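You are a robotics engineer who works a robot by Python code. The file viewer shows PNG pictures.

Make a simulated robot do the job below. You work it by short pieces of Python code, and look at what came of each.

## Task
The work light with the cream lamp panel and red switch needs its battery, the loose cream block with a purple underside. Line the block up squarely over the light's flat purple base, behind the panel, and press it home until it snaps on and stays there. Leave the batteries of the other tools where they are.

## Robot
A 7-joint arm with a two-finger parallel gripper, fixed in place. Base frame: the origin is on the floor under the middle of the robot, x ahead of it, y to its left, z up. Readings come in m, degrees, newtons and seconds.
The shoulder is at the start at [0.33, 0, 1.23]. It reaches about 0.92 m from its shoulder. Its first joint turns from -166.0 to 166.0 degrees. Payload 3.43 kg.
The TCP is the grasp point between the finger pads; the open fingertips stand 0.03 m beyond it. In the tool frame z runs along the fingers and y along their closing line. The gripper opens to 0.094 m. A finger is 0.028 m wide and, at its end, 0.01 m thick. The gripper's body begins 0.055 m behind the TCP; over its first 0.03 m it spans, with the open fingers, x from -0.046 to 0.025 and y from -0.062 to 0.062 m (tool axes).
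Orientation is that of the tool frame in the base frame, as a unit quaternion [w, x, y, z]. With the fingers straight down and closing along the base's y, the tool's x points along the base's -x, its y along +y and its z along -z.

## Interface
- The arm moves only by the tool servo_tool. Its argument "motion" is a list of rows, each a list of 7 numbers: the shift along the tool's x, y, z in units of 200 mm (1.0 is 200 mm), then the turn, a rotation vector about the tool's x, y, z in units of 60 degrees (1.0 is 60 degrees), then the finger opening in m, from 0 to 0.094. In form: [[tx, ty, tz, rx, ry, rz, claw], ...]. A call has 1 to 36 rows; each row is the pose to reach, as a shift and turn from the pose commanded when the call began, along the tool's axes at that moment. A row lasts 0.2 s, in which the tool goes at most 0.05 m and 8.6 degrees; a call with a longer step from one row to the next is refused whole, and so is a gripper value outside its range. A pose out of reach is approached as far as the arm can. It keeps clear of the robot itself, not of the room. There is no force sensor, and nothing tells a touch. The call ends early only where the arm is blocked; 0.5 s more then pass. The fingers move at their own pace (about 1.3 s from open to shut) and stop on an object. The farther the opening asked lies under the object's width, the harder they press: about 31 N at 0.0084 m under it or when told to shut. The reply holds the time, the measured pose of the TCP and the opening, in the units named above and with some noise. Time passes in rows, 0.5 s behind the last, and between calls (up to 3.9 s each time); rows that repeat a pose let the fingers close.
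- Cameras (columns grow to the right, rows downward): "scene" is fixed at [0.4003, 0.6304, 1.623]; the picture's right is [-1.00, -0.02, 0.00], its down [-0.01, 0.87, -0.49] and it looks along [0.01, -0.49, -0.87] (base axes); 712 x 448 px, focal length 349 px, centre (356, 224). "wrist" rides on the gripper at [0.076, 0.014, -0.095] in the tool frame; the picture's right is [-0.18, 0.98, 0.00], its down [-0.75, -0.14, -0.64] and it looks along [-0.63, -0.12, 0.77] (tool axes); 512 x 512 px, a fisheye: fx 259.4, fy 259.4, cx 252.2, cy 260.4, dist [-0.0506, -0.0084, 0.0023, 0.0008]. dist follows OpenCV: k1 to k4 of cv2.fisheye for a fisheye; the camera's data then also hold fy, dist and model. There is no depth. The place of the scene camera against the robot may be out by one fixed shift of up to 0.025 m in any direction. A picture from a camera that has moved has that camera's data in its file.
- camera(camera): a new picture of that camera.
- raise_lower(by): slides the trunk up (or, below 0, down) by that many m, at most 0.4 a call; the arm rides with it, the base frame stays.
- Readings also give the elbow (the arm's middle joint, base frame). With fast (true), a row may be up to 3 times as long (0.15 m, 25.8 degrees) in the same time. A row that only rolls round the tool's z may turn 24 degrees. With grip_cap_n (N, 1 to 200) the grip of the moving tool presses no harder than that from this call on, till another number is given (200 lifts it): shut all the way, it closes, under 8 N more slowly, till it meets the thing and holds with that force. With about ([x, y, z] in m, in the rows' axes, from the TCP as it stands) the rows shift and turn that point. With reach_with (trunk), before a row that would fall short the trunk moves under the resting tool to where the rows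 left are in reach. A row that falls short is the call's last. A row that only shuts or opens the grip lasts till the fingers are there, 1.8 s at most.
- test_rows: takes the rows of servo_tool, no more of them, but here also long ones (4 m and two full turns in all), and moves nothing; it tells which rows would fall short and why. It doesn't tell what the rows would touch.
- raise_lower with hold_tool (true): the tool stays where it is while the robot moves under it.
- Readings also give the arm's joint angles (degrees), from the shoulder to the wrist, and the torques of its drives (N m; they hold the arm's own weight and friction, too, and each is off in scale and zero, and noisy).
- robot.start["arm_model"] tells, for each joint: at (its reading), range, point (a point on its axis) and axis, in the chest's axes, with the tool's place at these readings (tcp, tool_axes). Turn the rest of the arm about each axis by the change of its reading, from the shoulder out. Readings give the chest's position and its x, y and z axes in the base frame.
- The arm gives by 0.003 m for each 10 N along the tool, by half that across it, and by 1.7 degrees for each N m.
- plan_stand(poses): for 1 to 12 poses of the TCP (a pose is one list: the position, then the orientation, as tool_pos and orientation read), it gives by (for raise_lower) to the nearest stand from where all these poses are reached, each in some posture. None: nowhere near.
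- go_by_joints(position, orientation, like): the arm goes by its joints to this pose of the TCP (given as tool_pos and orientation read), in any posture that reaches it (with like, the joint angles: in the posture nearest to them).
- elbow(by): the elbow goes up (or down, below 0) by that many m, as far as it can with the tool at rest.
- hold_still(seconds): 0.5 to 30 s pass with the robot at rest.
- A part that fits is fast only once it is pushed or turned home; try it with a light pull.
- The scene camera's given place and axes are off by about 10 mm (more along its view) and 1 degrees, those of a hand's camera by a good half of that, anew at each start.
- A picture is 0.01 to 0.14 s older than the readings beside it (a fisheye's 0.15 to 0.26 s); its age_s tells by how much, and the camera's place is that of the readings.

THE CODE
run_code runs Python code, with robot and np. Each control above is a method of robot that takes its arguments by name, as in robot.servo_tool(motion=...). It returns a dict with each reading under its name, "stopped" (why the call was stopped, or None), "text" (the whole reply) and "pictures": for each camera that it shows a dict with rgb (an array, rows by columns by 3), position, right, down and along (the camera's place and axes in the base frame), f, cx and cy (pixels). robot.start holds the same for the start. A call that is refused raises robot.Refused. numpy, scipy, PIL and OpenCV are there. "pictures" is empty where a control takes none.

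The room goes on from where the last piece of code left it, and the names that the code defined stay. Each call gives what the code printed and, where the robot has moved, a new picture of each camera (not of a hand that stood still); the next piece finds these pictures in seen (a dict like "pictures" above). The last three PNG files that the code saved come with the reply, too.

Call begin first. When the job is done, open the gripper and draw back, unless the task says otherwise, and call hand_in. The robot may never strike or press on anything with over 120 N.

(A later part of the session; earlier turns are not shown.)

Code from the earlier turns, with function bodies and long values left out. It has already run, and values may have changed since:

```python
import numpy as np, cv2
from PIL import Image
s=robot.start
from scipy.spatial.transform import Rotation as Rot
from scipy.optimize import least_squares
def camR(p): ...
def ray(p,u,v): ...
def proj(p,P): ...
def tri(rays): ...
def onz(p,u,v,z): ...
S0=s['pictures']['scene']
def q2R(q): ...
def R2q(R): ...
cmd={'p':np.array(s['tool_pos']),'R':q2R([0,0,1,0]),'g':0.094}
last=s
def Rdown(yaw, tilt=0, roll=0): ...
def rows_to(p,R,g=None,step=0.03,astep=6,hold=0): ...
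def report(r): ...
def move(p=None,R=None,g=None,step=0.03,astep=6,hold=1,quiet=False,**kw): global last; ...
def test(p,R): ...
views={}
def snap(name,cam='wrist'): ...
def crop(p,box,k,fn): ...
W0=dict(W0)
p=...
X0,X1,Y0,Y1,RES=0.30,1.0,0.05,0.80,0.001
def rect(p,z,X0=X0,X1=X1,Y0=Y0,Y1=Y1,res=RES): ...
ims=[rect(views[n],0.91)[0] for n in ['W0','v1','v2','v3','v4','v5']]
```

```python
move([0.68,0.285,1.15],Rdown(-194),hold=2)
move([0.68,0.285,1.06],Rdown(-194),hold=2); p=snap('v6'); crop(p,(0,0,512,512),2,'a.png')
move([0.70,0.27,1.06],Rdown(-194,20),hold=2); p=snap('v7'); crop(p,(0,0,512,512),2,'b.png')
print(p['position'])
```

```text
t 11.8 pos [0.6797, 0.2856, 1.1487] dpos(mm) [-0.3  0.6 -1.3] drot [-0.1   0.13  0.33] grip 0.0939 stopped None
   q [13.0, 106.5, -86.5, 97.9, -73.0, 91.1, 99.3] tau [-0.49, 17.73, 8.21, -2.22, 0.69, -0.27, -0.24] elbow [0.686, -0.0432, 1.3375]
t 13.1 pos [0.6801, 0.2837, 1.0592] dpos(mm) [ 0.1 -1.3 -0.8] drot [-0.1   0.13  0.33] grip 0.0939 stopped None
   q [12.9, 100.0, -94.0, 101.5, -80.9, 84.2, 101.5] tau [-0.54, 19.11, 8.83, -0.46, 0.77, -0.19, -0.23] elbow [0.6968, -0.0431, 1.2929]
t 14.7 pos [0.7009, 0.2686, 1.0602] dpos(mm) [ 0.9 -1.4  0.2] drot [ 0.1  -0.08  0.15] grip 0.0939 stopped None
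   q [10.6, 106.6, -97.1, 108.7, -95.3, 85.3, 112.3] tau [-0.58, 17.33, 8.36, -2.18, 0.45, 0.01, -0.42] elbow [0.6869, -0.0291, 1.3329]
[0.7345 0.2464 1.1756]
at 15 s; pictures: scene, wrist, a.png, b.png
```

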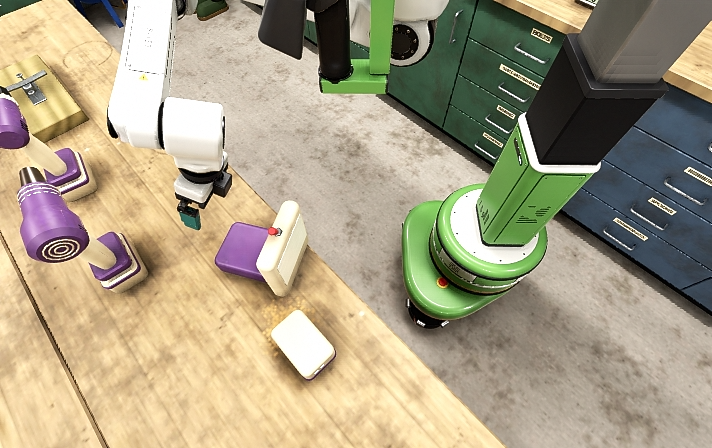

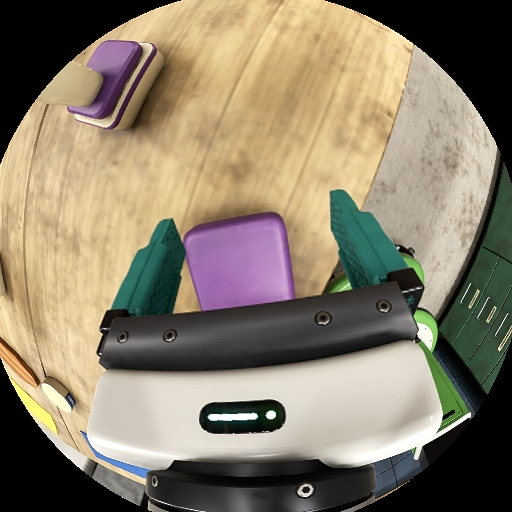

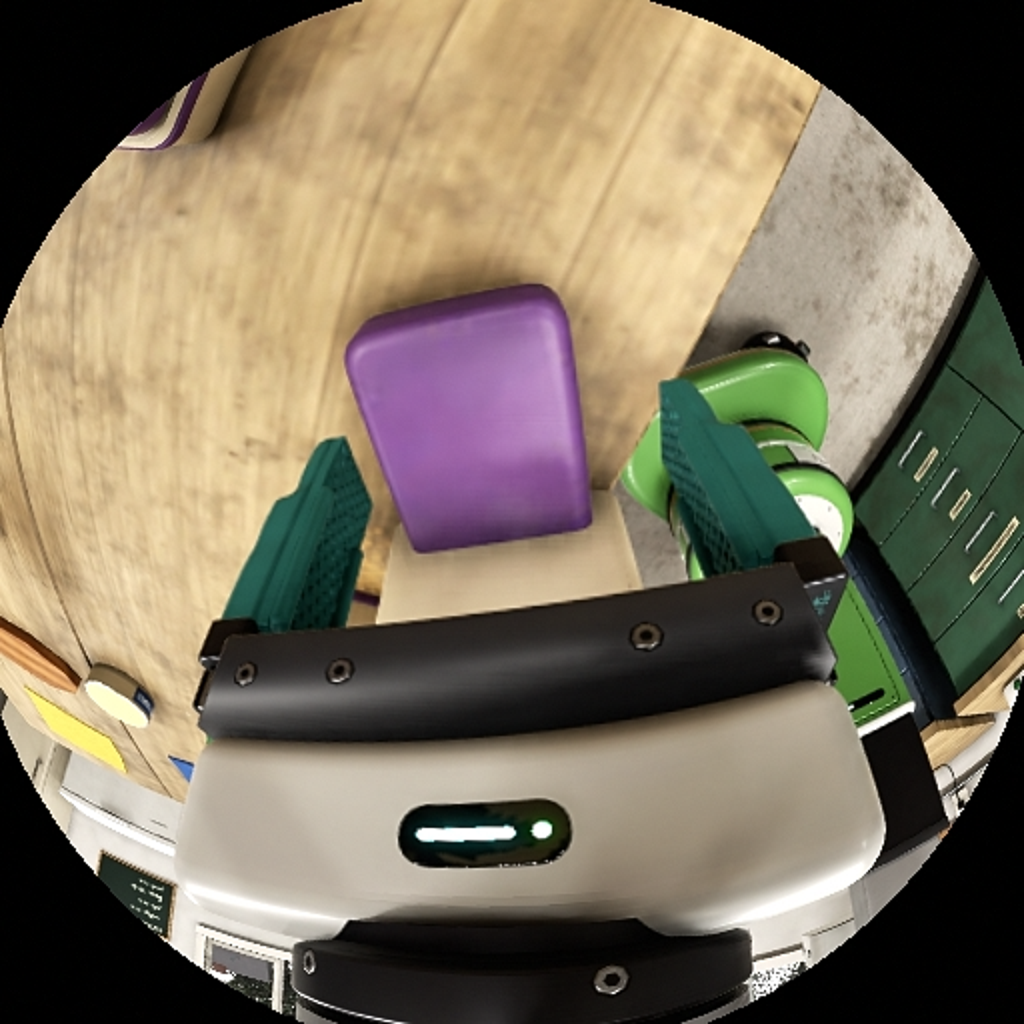

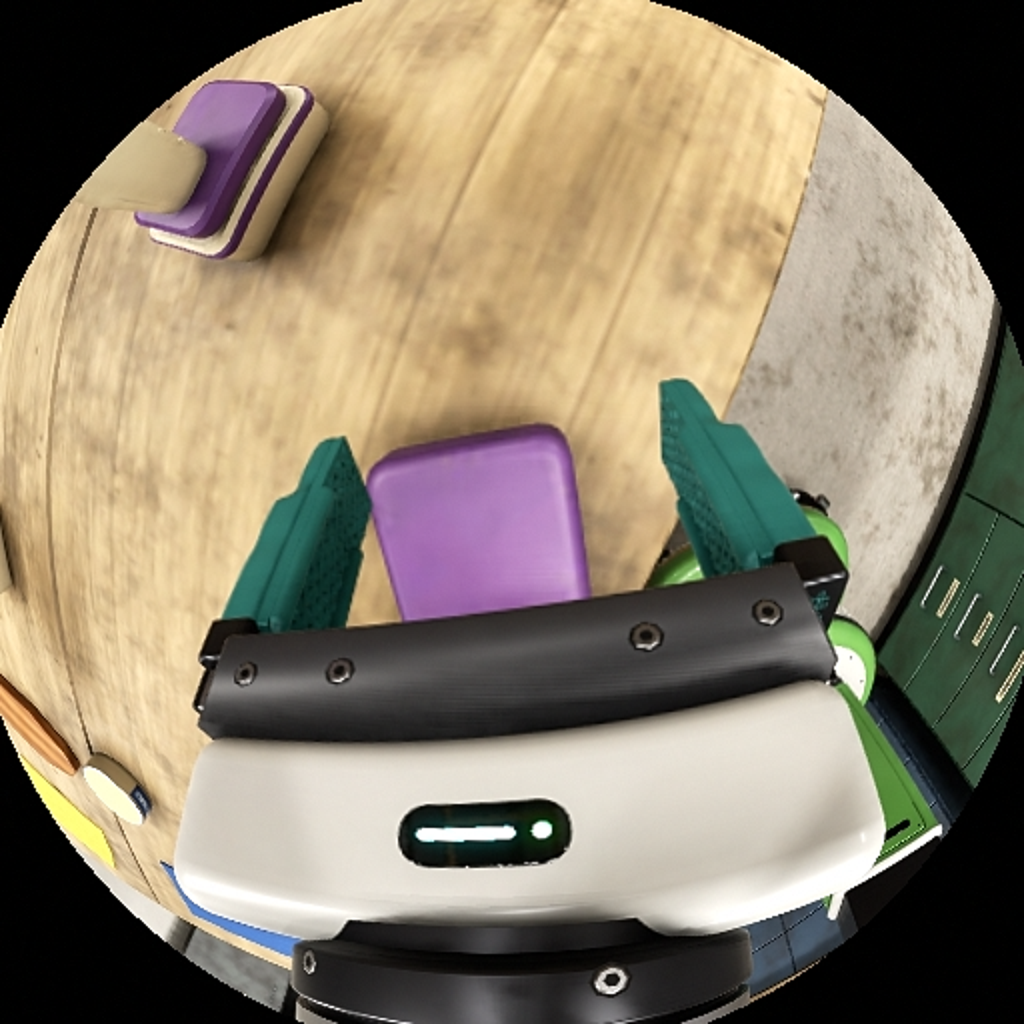

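```python
move([0.68,0.285,1.18],Rdown(-194),quiet=True)
move([0.54,0.55,1.18],Rdown(-135),quiet=True)
move([0.55,0.56,1.06],Rdown(-135,-15),hold=2); p=snap('v8'); crop(p,(0,0,512,512),2,'a.png')
move([0.45,0.56,1.06],Rdown(-45,-15),hold=2); p=snap('v9'); crop(p,(0,0,512,512),2,'b.png')
move([0.49,0.52,1.05],Rdown(-45,0),hold=2); p=snap('v10'); crop(p,(0,0,512,512),2,'c.png')
```

```text
t 19.7 pos [0.5458, 0.5465, 1.1537] dpos(mm) [ -4.2 -13.5  93.7] drot [ 8.38 -8.62 -1.2 ] grip 0.0939 stopped None
   q [-33.8, 100.7, -85.7, 60.8, -80.3, 100.7, 52.3] tau [-1.73, 22.87, 8.47, -1.23, 0.87, -0.15, -0.29] elbow [0.613, 0.2364, 1.303]
t 20.0 pos [0.5458, 0.5467, 1.1535] dpos(mm) [ 95.8 -13.3  93.5] drot [ 13.39  -0.18 -90.83] grip 0.0939 stopped None
   q [-33.8, 100.7, -85.8, 60.7, -80.3, 100.7, 52.2] tau [-1.54, 22.9, 8.6, -0.8, 0.76, -0.19, -0.21] elbow [0.613, 0.2364, 1.303]
t 21.2 pos [0.5079, 0.5087, 1.131] dpos(mm) [ 17.9 -11.3  81. ] drot [ 13.37  -0.14 -90.95] grip 0.0939 stopped None
   q [-26.1, 102.3, -85.9, 88.1, -89.1, 90.6, 70.9] tau [-1.19, 19.22, 9.63, -1.75, 0.67, -0.27, -0.28] elbow [0.6378, 0.1915, 1.3117]
at 21 s; pictures: scene, wrist, a.png, b.png, c.png
```

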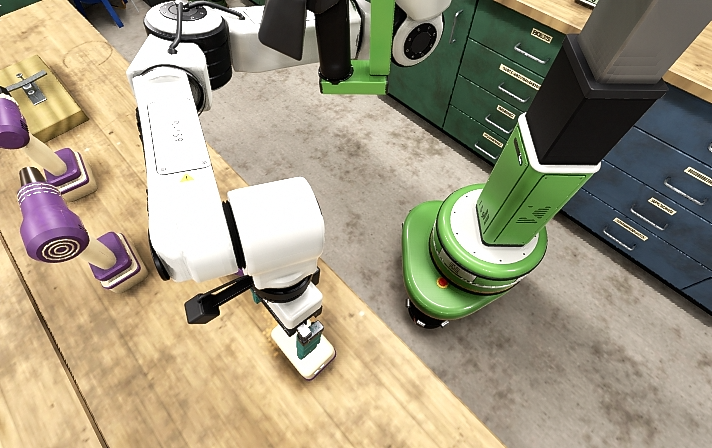

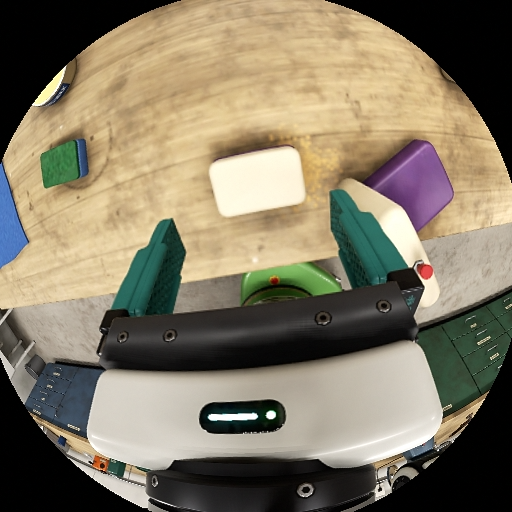

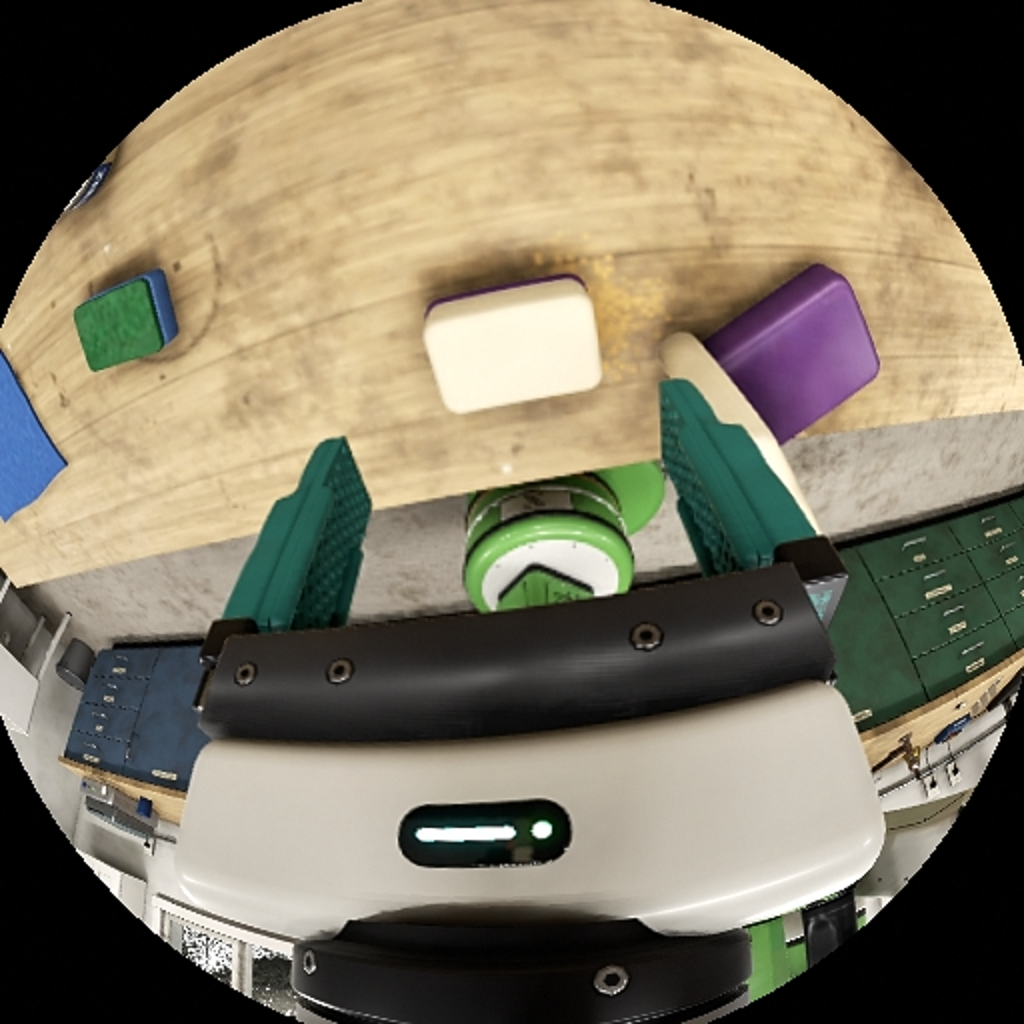

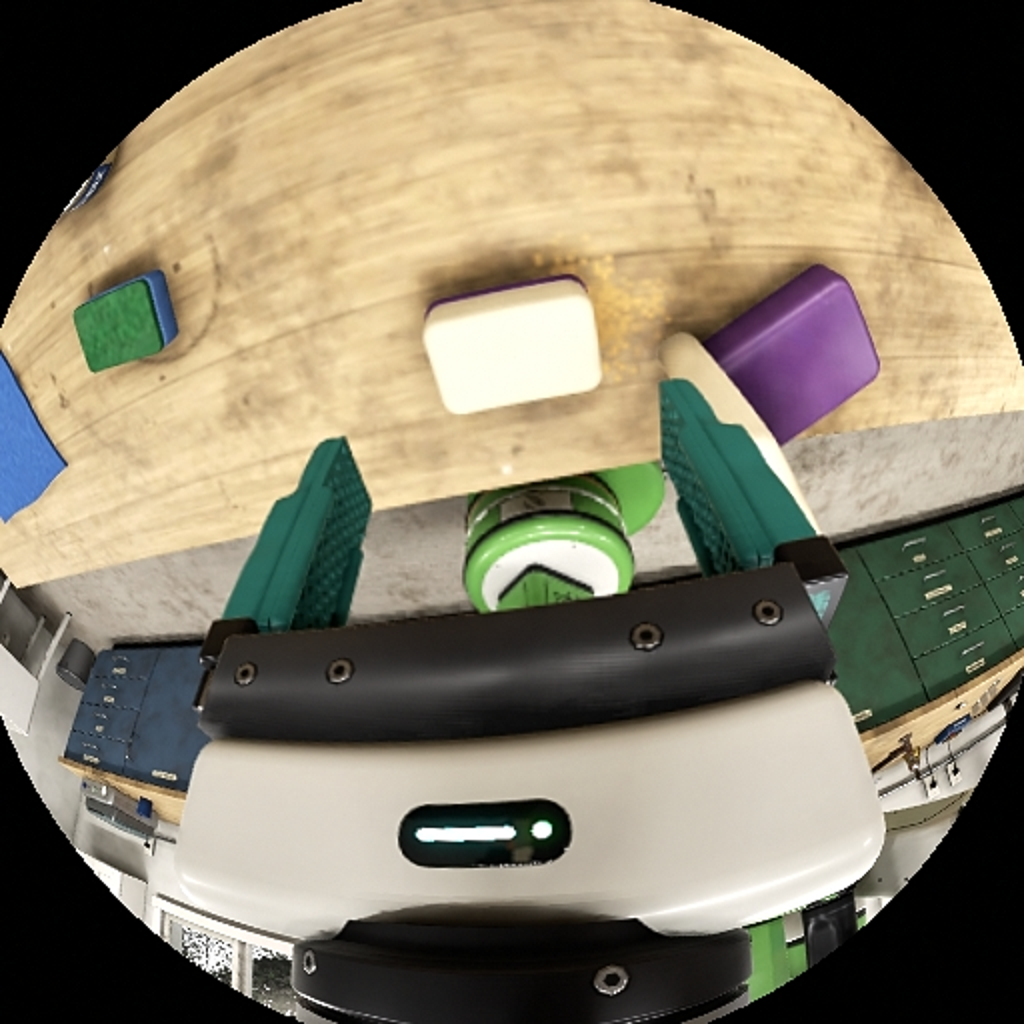

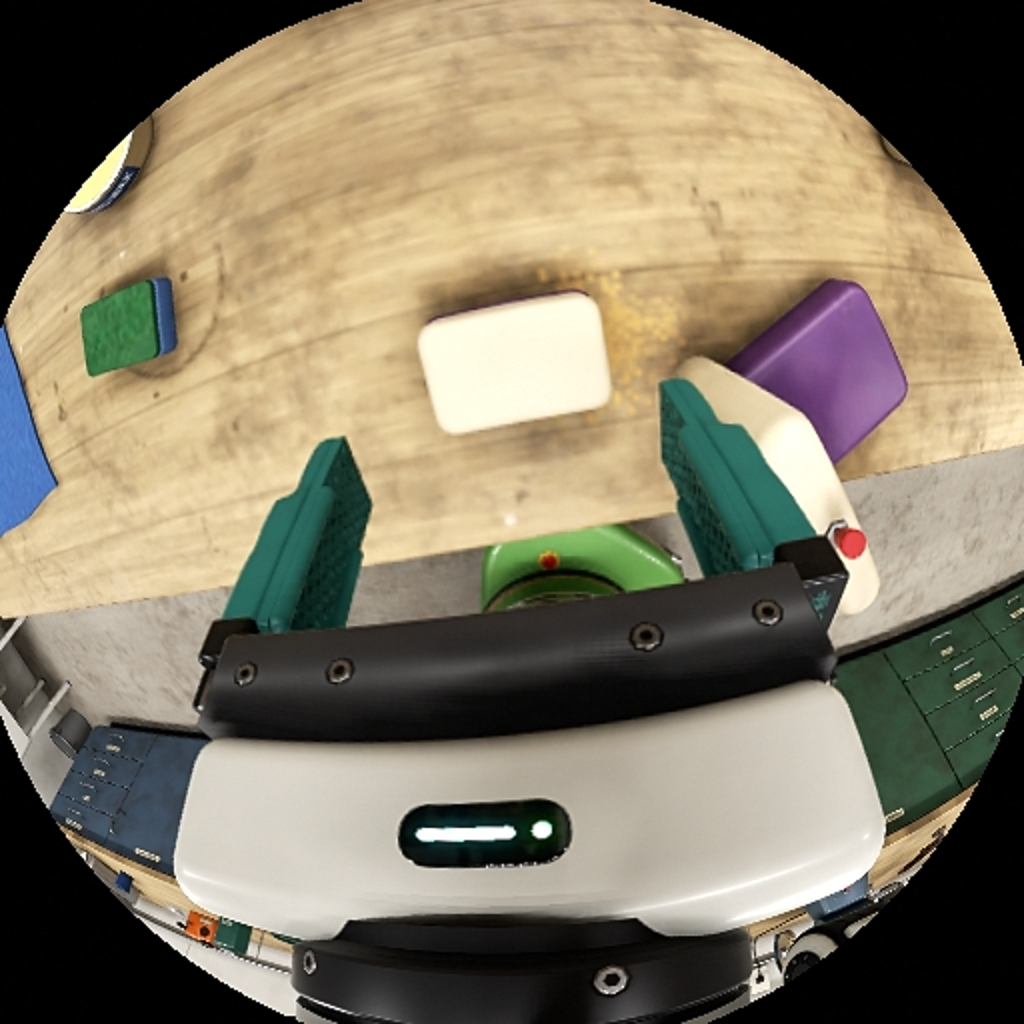

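```python
print(last['text'])
def resync(n=4):
    ps=[];qs=[]
    for i in range(n):
        r=robot.hold_still(seconds=0.5); ps.append(r['tool_pos']); qs.append(Rot.from_matrix(q2R(r['orientation'])).as_quat())
    cmd['p']=np.mean(ps,0); cmd['R']=Rot.from_quat(qs).mean().as_matrix(); print(np.array(ps)); return r
_=resync()
def move(p=None,R=None,g=None,step=0.03,astep=6,hold=1,quiet=False,tol=0.006,**kw):
    global last
    p=cmd['p'] if p is None else np.array(p,float); R=cmd['R'] if R is None else R
    rows=rows_to(p,R,g,step,astep,hold)
    assert len(rows)<=36,len(rows)
    t=robot.test_rows(motion=rows)['text']
    if 'every row is in reach' not in t: raise RuntimeError(t)
    r=robot.servo_tool(motion=rows,**kw); last=r
    cmd['p']=p.copy();cmd['R']=R.copy()
    if g is not None: cmd['g']=g
    err=np.linalg.norm(np.array(r['tool_pos'])-p)
    if not quiet or r['stopped'] or err>tol: report(r)
    if r['stopped'] or err>tol: raise RuntimeError(r['text'])
    return r
print(robot.plan_stand(poses=[[0.5,0.508,0.945,*R2q(Rdown(-45))],[0.645,0.307,0.97,*R2q(Rdown(-194))],[0.645,0.307,1.15,*R2q(Rdown(-194))],[0.45,0.56,1.06,*R2q(Rdown(-45,-15))]])['text'])
test([0.5,0.508,0.945],Rdown(-45))
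test([0.45,0.56,1.06],Rdown(-45,-15))
```

```text
clock: 21.2
tool_pos: [0.5079, 0.5087, 1.131]
orientation: [-0.039, 0.923, 0.37, 0.097]
grip_width: 0.0939
joint angles: [-26.1, 102.3, -85.9, 88.1, -89.1, 90.6, 70.9]
joint torques: [-1.19, 19.22, 9.63, -1.75, 0.67, -0.27, -0.28]
elbow: [0.6378, 0.1915, 1.3117]
joints allow a turn about the tool's z of: [100.0, -240.0]
trunk travel left (down, up): [-0.425, 0.185]
chest position: [0.3306, 0.0004, 1.2297]
chest axes: [[1.0, 0.0, -0.0002], [0.0, 1.0, -0.0001], [0.0002, 0.0001, 1.0]]
[[0.5079 0.5088 1.131 ]
 [0.508  0.5088 1.1309]
 [0.508  0.5089 1.131 ]
 [0.508  0.5089 1.131 ]]
by: 0.0
every row is in reach
would fall short: row 12, 13, 14, 15, 16 (row 12: the arm would meet the robot's body; short by 0.004 m and 3.0 degrees; another posture of the arm reaches the last pose; with reach_with the robot looks for a place from which the rows are in reach)
at 23 s; pictures: scene, wrist
```

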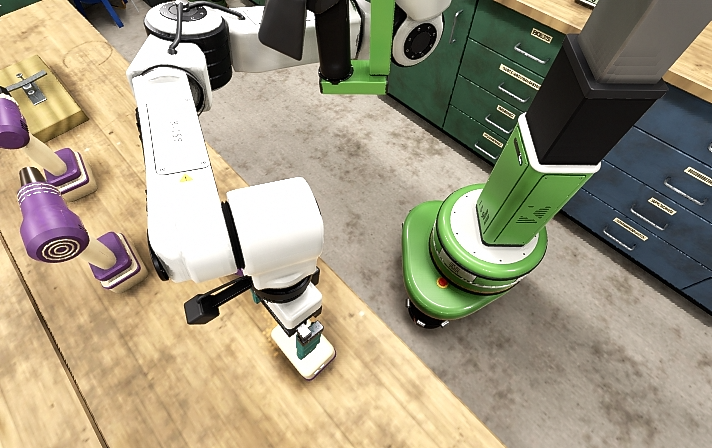

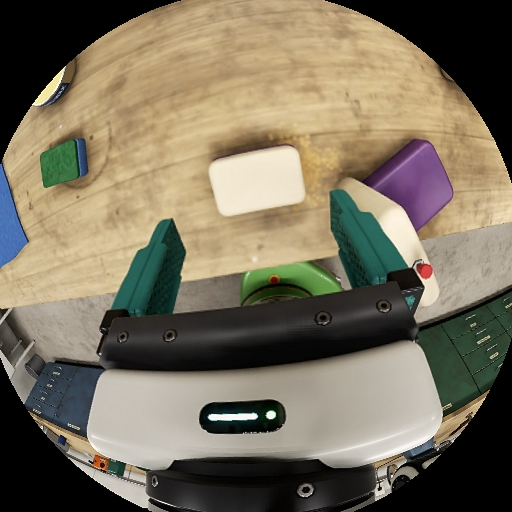

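```python
move([0.49,0.52,1.13],Rdown(-45),hold=2); p=snap('v11'); crop(p,(0,0,512,512),2,'a.png')
move([0.455,0.55,1.04],Rdown(-45,0),hold=2); p=snap('v12'); crop(p,(0,0,512,512),2,'b.png')
move([0.495,0.512,1.03],Rdown(-45,0),hold=2); p=snap('v13'); crop(p,(0,0,512,512),2,'c.png')
```

```text
t 27.0 pos [0.4877, 0.5199, 1.1314] dpos(mm) [-2.3 -0.1  1.4] drot [-0.11  0.04  0.08] grip 0.0939 stopped None
   q [-31.4, 99.0, -84.7, 77.2, -82.3, 97.1, -25.7] tau [-1.52, 20.71, 8.76, -1.86, 0.77, -0.28, -0.2] elbow [0.622, 0.2236, 1.2893]
t 28.7 pos [0.4529, 0.5513, 1.0419] dpos(mm) [-2.1  1.3  1.9] drot [-0.04 -0.11  0.08] grip 0.0939 stopped None
   q [-37.8, 89.3, -84.4, 74.2, -92.2, 95.3, -23.1] tau [-0.48, 22.53, 9.37, 0.43, 0.85, -0.36, -0.2] elbow [0.6019, 0.2552, 1.2169]
t 29.7 pos [0.4909, 0.5127, 1.0302] dpos(mm) [-4.1  0.7  0.2] drot [0.   0.   0.18] grip 0.0939 stopped None
   q [-29.6, 88.3, -85.1, 81.5, -92.5, 94.6, -24.1] tau [-1.4, 21.96, 9.35, 0.04, 0.94, -0.2, -0.22] elbow [0.6326, 0.2132, 1.2127]
at 30 s; pictures: scene, wrist, a.png, b.png, c.png
```

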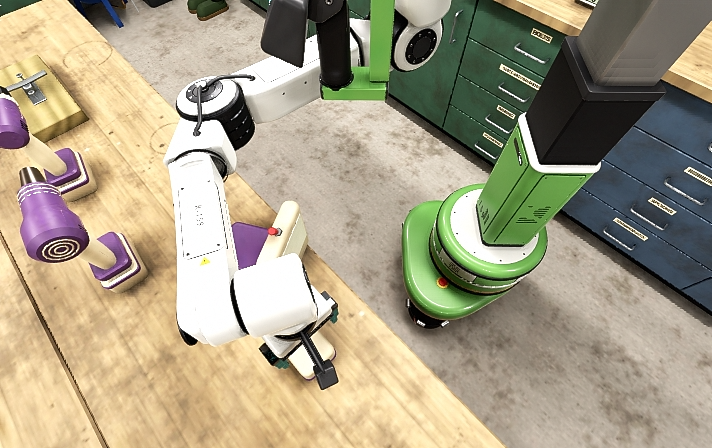

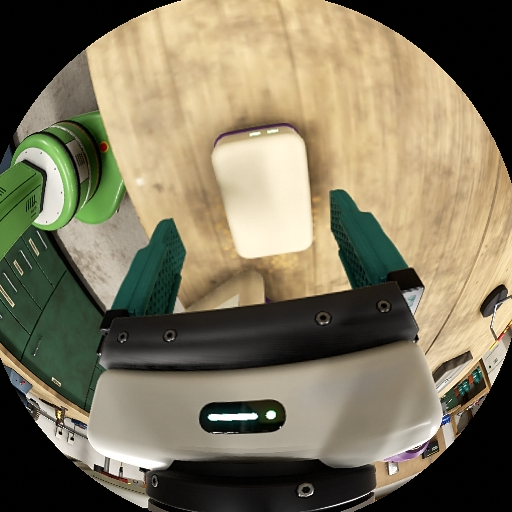

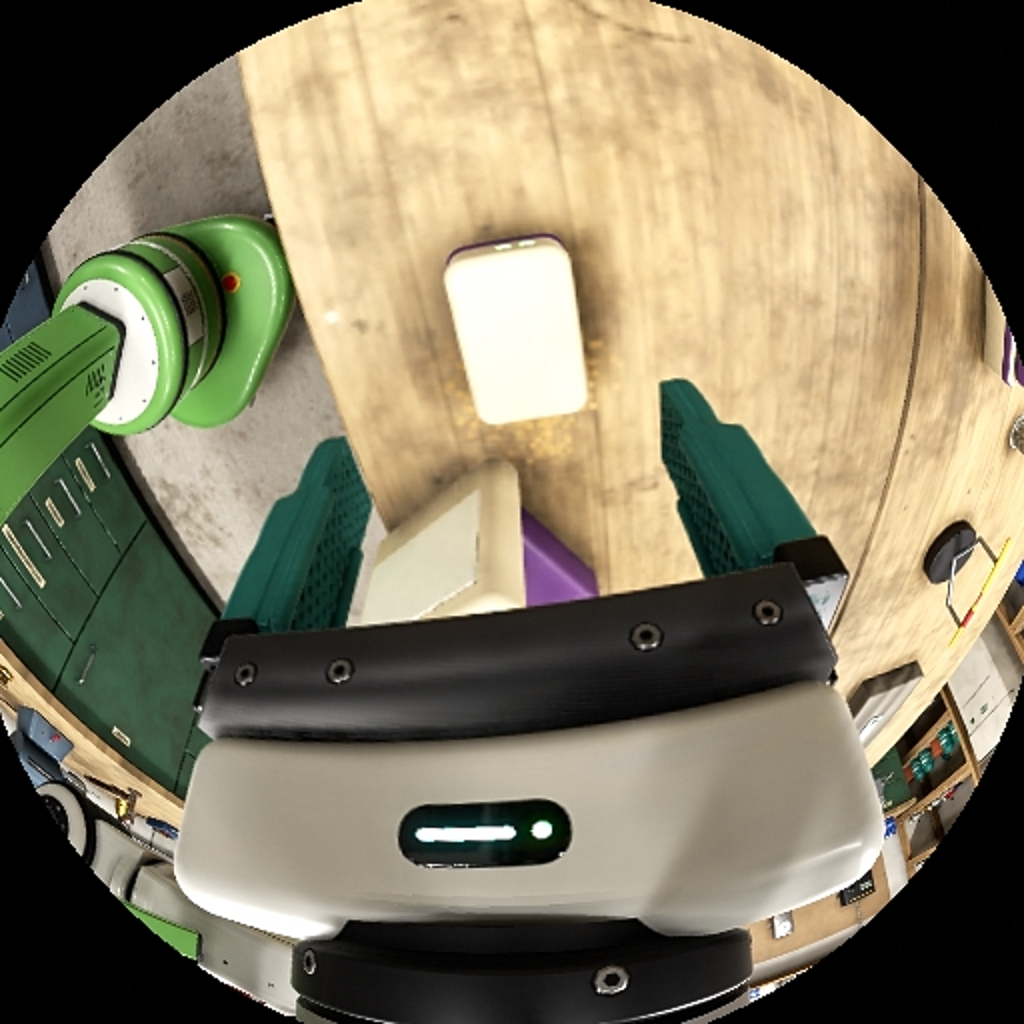

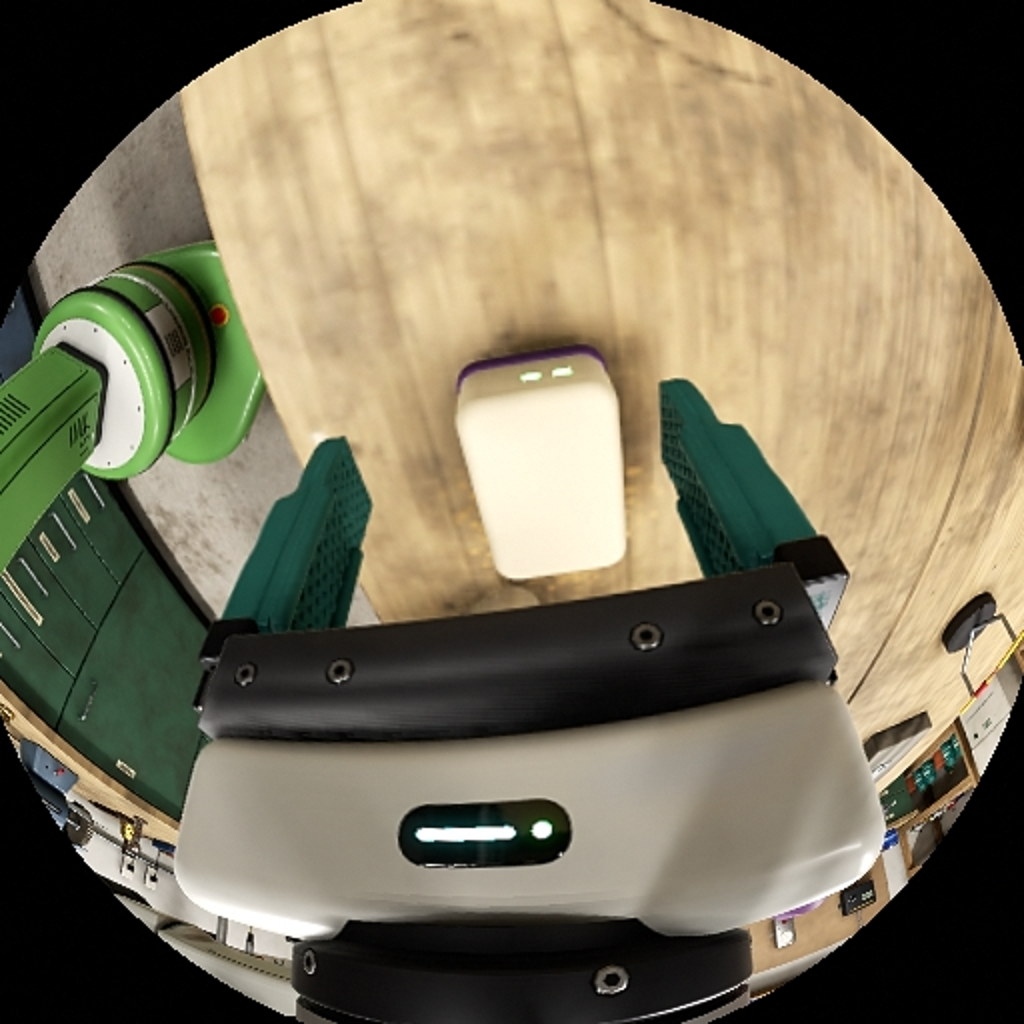

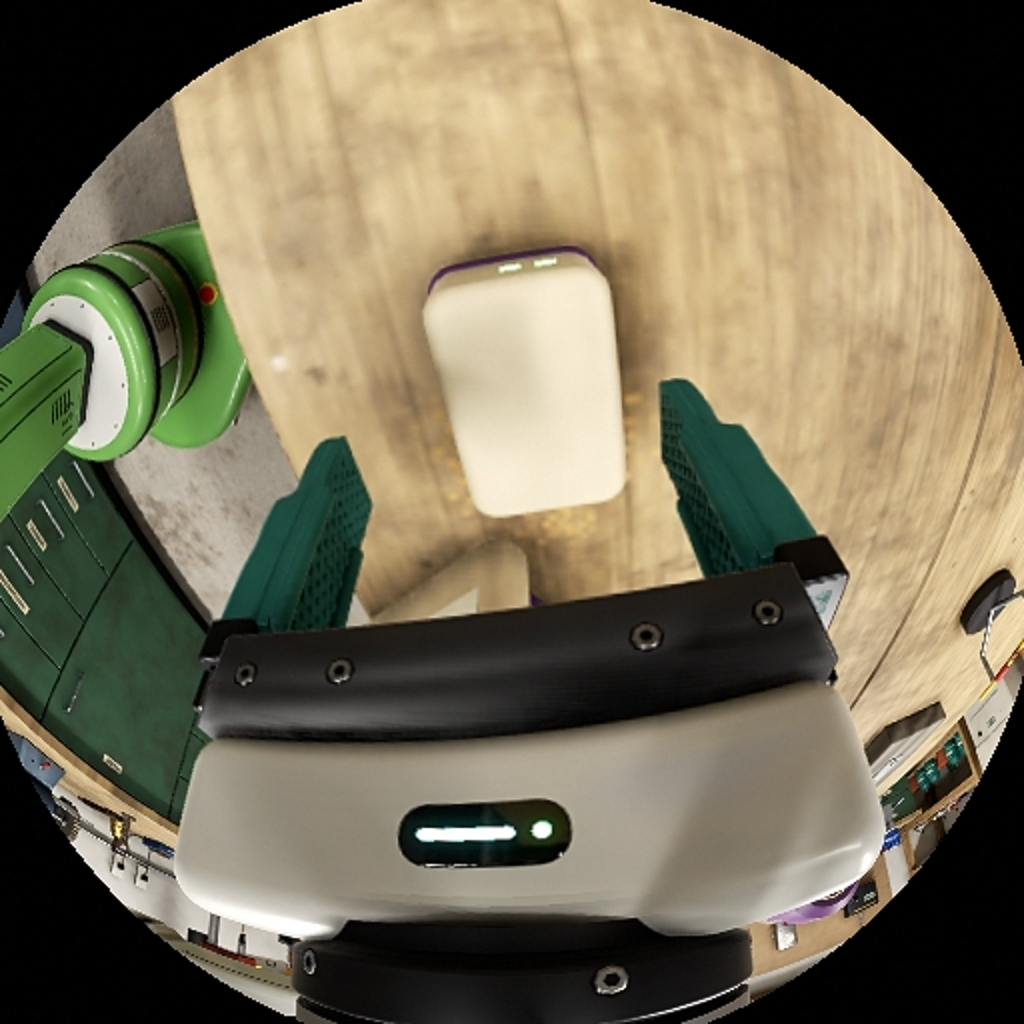

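```python
import time
names=['W0','v1','v2','v3','v4','v5','v6','v7','v8','v10','v11','v12','v13']
# static gripper mask in wrist image
gm=np.zeros((512,512),np.uint8); cv2.circle(gm,(252,260),262,255,-1)
poly=np.array([[90,330],[105,305],[130,250],[160,212],[180,212],[192,250],[185,300],[340,285],[325,230],[325,183],[350,183],[380,210],[410,262],[430,280],[425,340],[450,420],[450,512],[80,512],[80,420]])
cv2.fillPoly(gm,[poly],0); gm[:4]=0; gm[:,:4]=0; gm[:,-4:]=0
def corr(p,x,dv=None):
    q=dict(p); R=camR(p); 
    q['position']=np.array(p['position'])+R@x[:3]; R2=R@Rot.from_rotvec(x[3:6]).as_matrix()
    if dv is not None:
        q['position']=q['position']+dv[:3]; R2=Rot.from_rotvec(dv[3:6]).as_matrix()@R2
    q['right'],q['down'],q['along']=R2.T
    return q
def boxpts(c,yaw,hx,hy,z0,z1):
    R=Rot.from_euler('z',yaw,degrees=True).as_matrix()
    out=[]
    for a in np.linspace(-1,1,5):
        for b in np.linspace(-1,1,5):
            for z in np.linspace(z0,z1,5): out.append(np.array([c[0],c[1],0])+R@np.array([a*hx,b*hy,z]))
    return np.array(out)
obst=[boxpts((0.5,0.508),-45,0.065,0.05,0.9,0.965),boxpts((0.64,0.307),-14,0.08,0.065,0.9,0.945),boxpts((0.555,0.328),-14,0.03,0.085,0.9,1.09),boxpts((0.889,0.356),-45,0.09,0.08,0.9,1.2),boxpts((0.38,0.76),0,0.06,0.06,0.9,0.95)]
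def prep(p,z):
    m=gm.copy()
    for o in obst:
        uv=proj(p,o); 
        if np.isfinite(uv).all(): cv2.fillConvexPoly(m,cv2.convexHull(uv.astype(np.int32)),0)
    im,uv=rect(p,z); mm=cv2.remap(m,uv[...,0],uv[...,1],cv2.INTER_NEAREST)>0
    xs=np.arange(X0,X1,RES); ys=np.arange(Y1,Y0,-RES); XX,YY=np.meshgrid(xs,ys)
    mm&=(YY>0.50-(XX-0.30)*0.965+0.012)
    # resolution
    J=np.hypot(*np.gradient(uv[...,0]))**2+np.hypot(*np.gradient(uv[...,1]))**2
    mm&=np.sqrt(J/2)>0.45
    g=cv2.cvtColor(im,cv2.COLOR_RGB2GRAY).astype(np.float32); g=np.log(g+10)
    g=cv2.GaussianBlur(g,(0,0),1.2)-cv2.GaussianBlur(g,(0,0),6)
    return g,mm,uv
def matches(ps,z,S=12,H=20):
    D=[prep(p,z) for p in ps]; M=[]
    er=[cv2.erode(d[1].astype(np.uint8),np.ones((2*H+7,2*H+7)),borderValue=0)>0 for d in D]
    h,w=D[0][0].shape
    for i in range(len(ps)):
        for j in range(i+1,len(ps)):
            for y in range(H+S+1,h-H-S-1,24):
                for x in range(H+S+1,w-H-S-1,24):
                    if not(er[i][y,x] and er[j][y,x]): continue
                    r=cv2.matchTemplate(D[j][0][y-H-S:y+H+S+1,x-H-S:x+H+S+1],D[i][0][y-H:y+H+1,x-H:x+H+1],cv2.TM_CCOEFF_NORMED)
                    _,mx,_,(a,b)=cv2.minMaxLoc(r)
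                    if mx<0.75 or a in(0,2*S) or b in (0,2*S): continue
                    gx=(r[b,a+1]-r[b,a-1])/2; gy=(r[b+1,a]-r[b-1,a])/2
                    Hs=np.array([[r[b,a+1]+r[b,a-1]-2*mx,(r[b+1,a+1]+r[b-1,a-1]-r[b+1,a-1]-r[b-1,a+1])/4],[0,r[b+1,a]+r[b-1,a]-2*mx]]);Hs[1,0]=Hs[0,1]
                    if np.linalg.eigvalsh(-Hs)[0]<0.015: continue
                    d=-np.linalg.solve(Hs,[gx,gy])
                    if np.abs(d).max()>1: continue
                    P=np.array([X0+x*RES,Y1-y*RES,z]); Q=P+np.array([(a-S+d[0])*RES,-(b-S+d[1])*RES,0])
                    M.append((i,j,*proj(ps[i],P)[0],*proj(ps[j],Q)[0]))
    return np.array(M)
def camdirs(p,uv):
    q=dict(p);q['right'],q['down'],q['along']=np.eye(3)
    return np.array([ray(q,*x)[1] for x in uv])
def ba(names,M,x0):
    ps=[views[n] for n in names]; I=M[:,0].astype(int);J=M[:,1].astype(int)
    di=camdirs(ps[0],M[:,2:4]);dj=camdirs(ps[0],M[:,4:6])
    def f(x,raw=False):
        qs=[corr(p,x[:6],x[7+6*k:13+6*k]) for k,p in enumerate(ps)]
        Rs=np.array([camR(q) for q in qs]);Os=np.array([q['position'] for q in qs])
        def hit(K,d):
            w=np.einsum('nij,nj->ni',Rs[K],d);o=Os[K];return (o+w*((x[6]-o[:,2])/w[:,2])[:,None])[:,:2]
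        e=(hit(I,di)-hit(J,dj))
        if raw: return e
        e=e.ravel()/0.0006; e=np.sign(e)*np.sqrt(2*(np.sqrt(1+e*e)-1))
        dv=x[7:].reshape(-1,6)
        return np.r_[e*0.5,x[:3]/0.005,x[3:6]/0.01,(dv[:,:3]/0.0006).ravel(),(dv[:,3:]/0.0015).ravel()]
    r=least_squares(f,x0,x_scale=0.001)
    e=f(r.x,True); cov=np.linalg.inv(r.jac.T@r.jac)
    print('n',len(M),'median err mm',np.median(np.linalg.norm(e,axis=1))*1000,'cam',r.x[:3]*1000,np.degrees(r.x[3:6]),'z',r.x[6],'sd',np.sqrt(np.diag(cov))[:7]*1000)
    return r.x
t=time.time()
xc=np.zeros(7+6*len(names));xc[6]=0.91
for it in range(2):
    ps=[corr(views[n],xc[:6],xc[7+6*k:13+6*k]) for k,n in enumerate(names)]
    M=matches(ps,xc[6],S=14 if it==0 else 4); xc=ba(names,M,xc); print(time.time()-t)
print((xc[7:].reshape(-1,6)*1000).round(1))
cv_={n:corr(views[n],xc[:6],xc[7+6*k:13+6*k]) for k,n in enumerate(names)}
```

```text
n 1822 median err mm 0.22637539898259773 cam [-2.9297  2.8659 -6.6257] [0.4608 0.8719 0.2886] z 0.8967863060791555 sd [0.4235 1.2173 1.5597 0.9302 1.3007 1.4454 1.9956]
8.19205641746521
n 2385 median err mm 0.17205702070928783 cam [-2.9532  3.0093 -6.8187] [0.4578 0.8737 0.2831] z 0.8970579355396513 sd [0.4025 1.1876 1.5364 0.832  1.2411 1.37   1.9527]
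15.581785678863525
[[-0.2 -0.1 -0.  -0.3  0.4 -0.4]
 [-0.  -0.2  0.  -0.7  0.1 -2.9]
 [ 0.7 -0.1  0.1 -1.7 -0.8 -3.9]
 [ 0.4 -0.2  1.  -0.9 -1.6  4.1]
 [-0.9  2.4 -0.2  0.8 -1.1 22.9]
 [-0.2 -0.8  0.1 -0.4  1.  -2.4]
 [ 0.7  0.3 -0.5  0.4 -1.3 -1.8]
 [-0.  -0.2 -0.2  0.6 -0.  -2. ]
 [-0.2 -0.8 -0.5 -1.1 -0.2 -1.3]
 [ 0.1 -1.  -0.8  0.9 -0.9 -3.9]
 [-0.4  0.   0.  -1.4  0.6 -1. ]
 [ 0.1  0.7  0.4  0.3 -0.6 -4.4]
 [-0.2 -0.1  0.5  0.   0.8 -2.7]]
at 30 s; pictures: none, as the robot has not moved
```

```python
names=['W0','v1','v2','v3','v5','v6','v7','v8','v10','v11','v12','v13']
x0=np.zeros(7+6*len(names));x0[:7]=xc[:7]
ps=[cv_[n] for n in names]
M=matches(ps,xc[6],S=4); xc=ba(names,M,x0)
print((xc[7:].reshape(-1,6)*1000).round(1))
cv_={n:corr(views[n],xc[:6],xc[7+6*k:13+6*k]) for k,n in enumerate(names)}
ZB=xc[6]
# fingertips check in the tool frame
p=corr(views['v6'],xc[:6]); p0=views['v6']
Rt=Rdown(-194); 
camT=np.mean([q2R(views[n]['orientation']).T@(corr(views[n],xc[:6])['position']-np.array(views[n]['tool_pos'])) for n in names],0)
camRT=Rot.from_matrix([q2R(views[n]['orientation']).T@camR(corr(views[n],xc[:6])) for n in names]).mean().as_matrix()
print(camT,camRT)
def toolcam(p):
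    q=dict(p);q['position']=camT;q['right'],q['down'],q['along']=camRT.T;return q
def draw(p,pts,box,k,fn=None,lines=()):
    im=np.array(Image.fromarray(p['rgb']).crop(box).resize(((box[2]-box[0])*k,(box[3]-box[1])*k),Image.BICUBIC))
    for P in pts:
        u=(proj(p,P)[0]+0.5-box[:2])*k-0.5; cv2.circle(im,tuple(int(round(a)) for a in u),2,(255,0,0),-1)
    for L,c in lines:
        u=(proj(p,L)+0.5-box[:2])*k-0.5; cv2.polylines(im,[(u*16).round().astype(np.int32)],False,c,1,cv2.LINE_AA,4)
    if fn: Image.fromarray(im).save(fn)
    return im
draw(toolcam(views['v6']),[[x,y,z] for x in(-0.014,0,0.014) for y in(-0.047,0.047) for z in (0.03,0)],(100,160,420,340),3,'a.png')
a=rect(cv_['v5'],0.93,0.52,0.76,0.2,0.42,0.0005)[0];b=rect(cv_['v1'],0.93,0.52,0.76,0.2,0.42,0.0005)[0]
c=rect(cv_['v6'],0.93,0.52,0.76,0.2,0.42,0.0005)[0];d=rect(cv_['W0'],0.93,0.52,0.76,0.2,0.42,0.0005)[0]
Image.fromarray(np.vstack([np.hstack([a,b]),np.hstack([c,d])])).save('b.png')
```

```text
n 1921 median err mm 0.14879861994735633 cam [-2.1864  2.8583 -7.184 ] [0.4246 0.7065 0.4395] z 0.8973585238044808 sd [0.4343 1.2065 1.5825 0.8921 1.3025 1.4295 1.9853]
[[-0.3 -0.1 -0.1 -0.2  0.8  0. ]
 [-0.2 -0.3  0.2 -1.2  0.1 -0.9]
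 [ 0.6 -0.   0.1 -1.8 -0.8 -2. ]
 [ 0.2  0.1  1.  -0.6 -1.5  6.2]
 [-0.2 -0.3  0.1 -0.3  0.9  0.1]
 [ 0.7  0.8 -0.5  0.4 -1.4  0.5]
 [-0.   0.2 -0.3 -0.4 -0.1  0.1]
 [-0.3 -0.4 -0.5 -0.7 -0.2  0.9]
 [ 0.1 -0.5 -0.9  0.6 -1.5 -1.7]
 [-0.5  0.  -0.  -1.4  0.5  0.7]
 [ 0.1  0.6  0.4  0.4 -0.8 -2.9]
 [-0.2 -0.2  0.5 -0.   0.5 -1.1]]
[ 0.0788  0.0126 -0.1015] [[-0.1826 -0.7569 -0.6275]
 [ 0.9831 -0.1496 -0.1056]
 [-0.0139 -0.6362  0.7714]]
at 30 s; pictures: a.png, b.png
```

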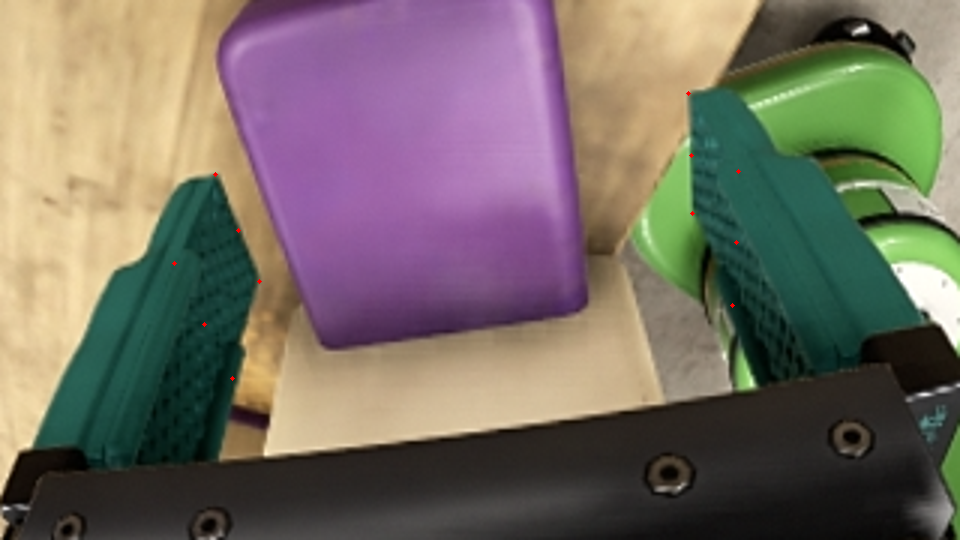

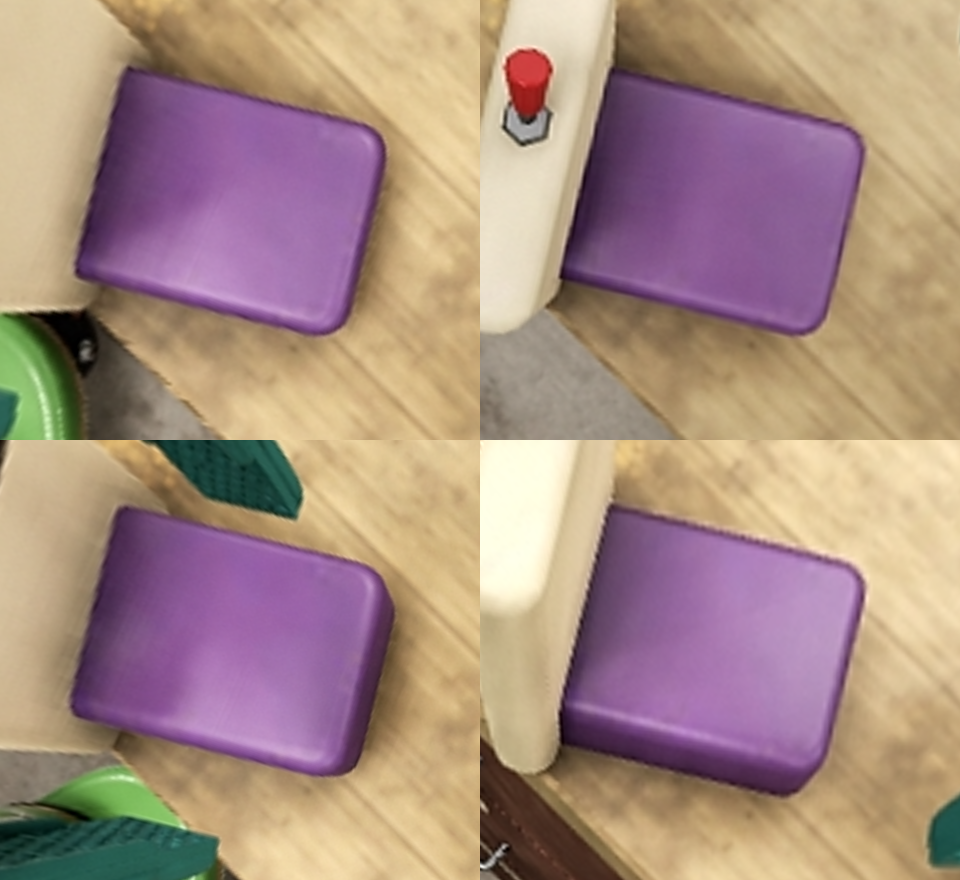

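```python
def sdf_box(P,c,yaw,hx,hy,z0,z1,rc,re):
    ca,sa=np.cos(yaw),np.sin(yaw)
    x=(P[...,0]-c[0])*ca+(P[...,1]-c[1])*sa; y=-(P[...,0]-c[0])*sa+(P[...,1]-c[1])*ca
    qx=np.abs(x)-hx+rc; qy=np.abs(y)-hy+rc
    d2=np.hypot(np.maximum(qx,0),np.maximum(qy,0))+np.minimum(np.maximum(qx,qy),0)-rc
    a=d2+re; b=np.abs(P[...,2]-(z0+z1)/2)-(z1-z0)/2+re
    return np.hypot(np.maximum(a,0),np.maximum(b,0))+np.minimum(np.maximum(a,b),0)-re
def raymin(O,D,fun,zlo,zhi):
    lo=(zhi-O[:,2])/D[:,2]; hi=(zlo-O[:,2])/D[:,2]
    for _ in range(32):
        m1=lo+(hi-lo)*0.382;m2=lo+(hi-lo)*0.618
        k=fun(O+D*m1[:,None])<fun(O+D*m2[:,None]); hi=np.where(k,m2,hi); lo=np.where(k,lo,m1)
    P=O+D*((lo+hi)/2)[:,None]; return fun(P),P
def contour_sub(field,seed,K=4):
    big=cv2.resize(field.astype(np.float32),None,fx=K,fy=K,interpolation=cv2.INTER_CUBIC)
    m=(big>0).astype(np.uint8); n,lab=cv2.connectedComponents(m); l=lab[int(seed[1]*K),int(seed[0]*K)]
    if l==0: return np.zeros((0,2))
    cs,_=cv2.findContours(cv2.dilate((lab==l).astype(np.uint8),np.ones((2,2))),cv2.RETR_EXTERNAL,cv2.CHAIN_APPROX_NONE)
    c=max(cs,key=len)[::8,0,:].astype(float); return (c+0.0)/K-0.5
def purple_field(p):
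    a=cv2.GaussianBlur(p['rgb'].astype(np.float32),(0,0),0.5); return (a[...,2]-a[...,1])-5
EB={}
for n in ['W0','v1','v2','v3','v5','v6','v7','v8','v10']:
    p=cv_[n]; seed=proj(p,[0.68,0.30,0.93])[0]; c=contour_sub(purple_field(p),seed)
    keep=[]
    for u in c:
        if gm[int(u[1]),int(u[0])]==0: continue
        keep.append(u)
    EB[n]=np.array(keep)
def rays_of(p,uv):
    r=[ray(p,*u) for u in uv]; return np.array([a for a,b in r]),np.array([b for a,b in r])
O=[];D=[];VN=[]
ub=np.array([np.cos(np.radians(-14)),np.sin(np.radians(-14)),0])
for n,uv in EB.items():
    o,d=rays_of(cv_[n],uv); P=o+d*((0.925-o[:,2])/d[:,2])[:,None]
    along=(P-np.array([0.575,0.325,0]))@ub
    k=along>(0.02 if n in('W0','v1','v5','v6','v7') else 0.085)
    O.append(o[k]);D.append(d[k]);VN+= [n]*k.sum()
O=np.vstack(O);D=np.vstack(D);VN=np.array(VN)
def basefun(x):
    # x: rear-edge midpoint (2), yaw, hy, ztop, rc, re
    c=np.array(x[:2])-0.1*np.array([np.cos(x[2]),np.sin(x[2])])
    return lambda P: sdf_box(P,c,x[2],0.1,x[3],ZB,x[4],x[5],x[6])
rb=least_squares(lambda x: raymin(O,D,basefun(x),0.88,0.96)[0],[0.705,0.29,np.radians(-14),0.052,0.93,0.014,0.006],loss='soft_l1',f_scale=0.0004,x_scale=0.001)
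xb=rb.x; print(xb,np.degrees(xb[2]))
for n in EB: 
    e=rb.fun[VN==n]; print(n,len(e),np.median(e).round(5),np.median(np.abs(e)).round(5))
# junction with panel
for n in ['v5','v6','W0','v1']:
    o,d=rays_of(cv_[n],EB[n]); P=o+d*((xb[4]-o[:,2])/d[:,2])[:,None]
    u=np.array([np.cos(xb[2]),np.sin(xb[2])]); v=np.array([-u[1],u[0]])
    a=(P[:,:2]-xb[:2])@u; b=(P[:,:2]-xb[:2])@v; k=(a<-0.1)&(np.abs(b)<0.04)
    print(n,np.polyfit(b[k],a[k],1),k.sum())
```

```text
[ 0.703   0.3021 -0.2389  0.0551  0.9361  0.017   0.0079] -13.687446657842608
W0 87 0.0001 0.00021
v1 100 -3e-05 0.00013
v2 41 -0.00016 0.00019
v3 39 -0.00033 0.00034
v5 109 -4e-05 0.00015
v6 141 5e-05 0.00013
v7 96 -2e-05 0.00015
v8 46 0.00023 0.00036
v10 49 0.0003 0.00033
v5 [ 0.0034 -0.1355] 28
v6 [ 0.0021 -0.1359] 34
W0 [ 0.0004 -0.1343] 21
v1 [ 0.0044 -0.1342] 29
at 30 s; pictures: none, as the robot has not moved
```

```python
xk=np.array([0.502,0.505,np.radians(-46),0.057,0.038,0.945,0.012,0.005])
def blockfun(x,z0=None):
    return lambda P: sdf_box(P,x[:2],x[2],x[3],x[4],ZB if z0 is None else z0,x[5],x[6],x[7])
def outline(c,yaw,hx,hy,z,rc,n=8):
    pts=[]
    for k,(sx,sy) in enumerate([(1,1),(-1,1),(-1,-1),(1,-1)]):
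        for a in np.linspace(0,np.pi/2,n)+k*np.pi/2: pts.append([sx*(hx-rc)+rc*np.cos(a),sy*(hy-rc)+rc*np.sin(a)])
    pts.append(pts[0]); pts=np.array(pts)
    full=[]
    for a,b in zip(pts[:-1],pts[1:]):
        m=max(1,int(np.linalg.norm(b-a)/0.004)); full+=[a+(b-a)*i/m for i in range(m)]
    full.append(pts[-1]); pts=np.array(full)
    R=np.array([[np.cos(yaw),-np.sin(yaw)],[np.sin(yaw),np.cos(yaw)]])
    return np.c_[pts@R.T+np.array(c[:2]),np.full(len(pts),z)]
tiles=[]
for n in ['v2','v3','v8','v10','v12','v13']:
    tiles.append(rect(cv_[n],0.94,0.42,0.58,0.425,0.585,0.0004)[0][:400,:400])
Image.fromarray(np.vstack([np.hstack(tiles[:3]),np.hstack(tiles[3:])])).save('a.png')
crop(views['v6'],(170,220,330,300),7,'b.png')
crop(views['W0'],(335,40,445,180),7,'c.png')
```

```text
at 30 s; pictures: a.png, b.png, c.png
```

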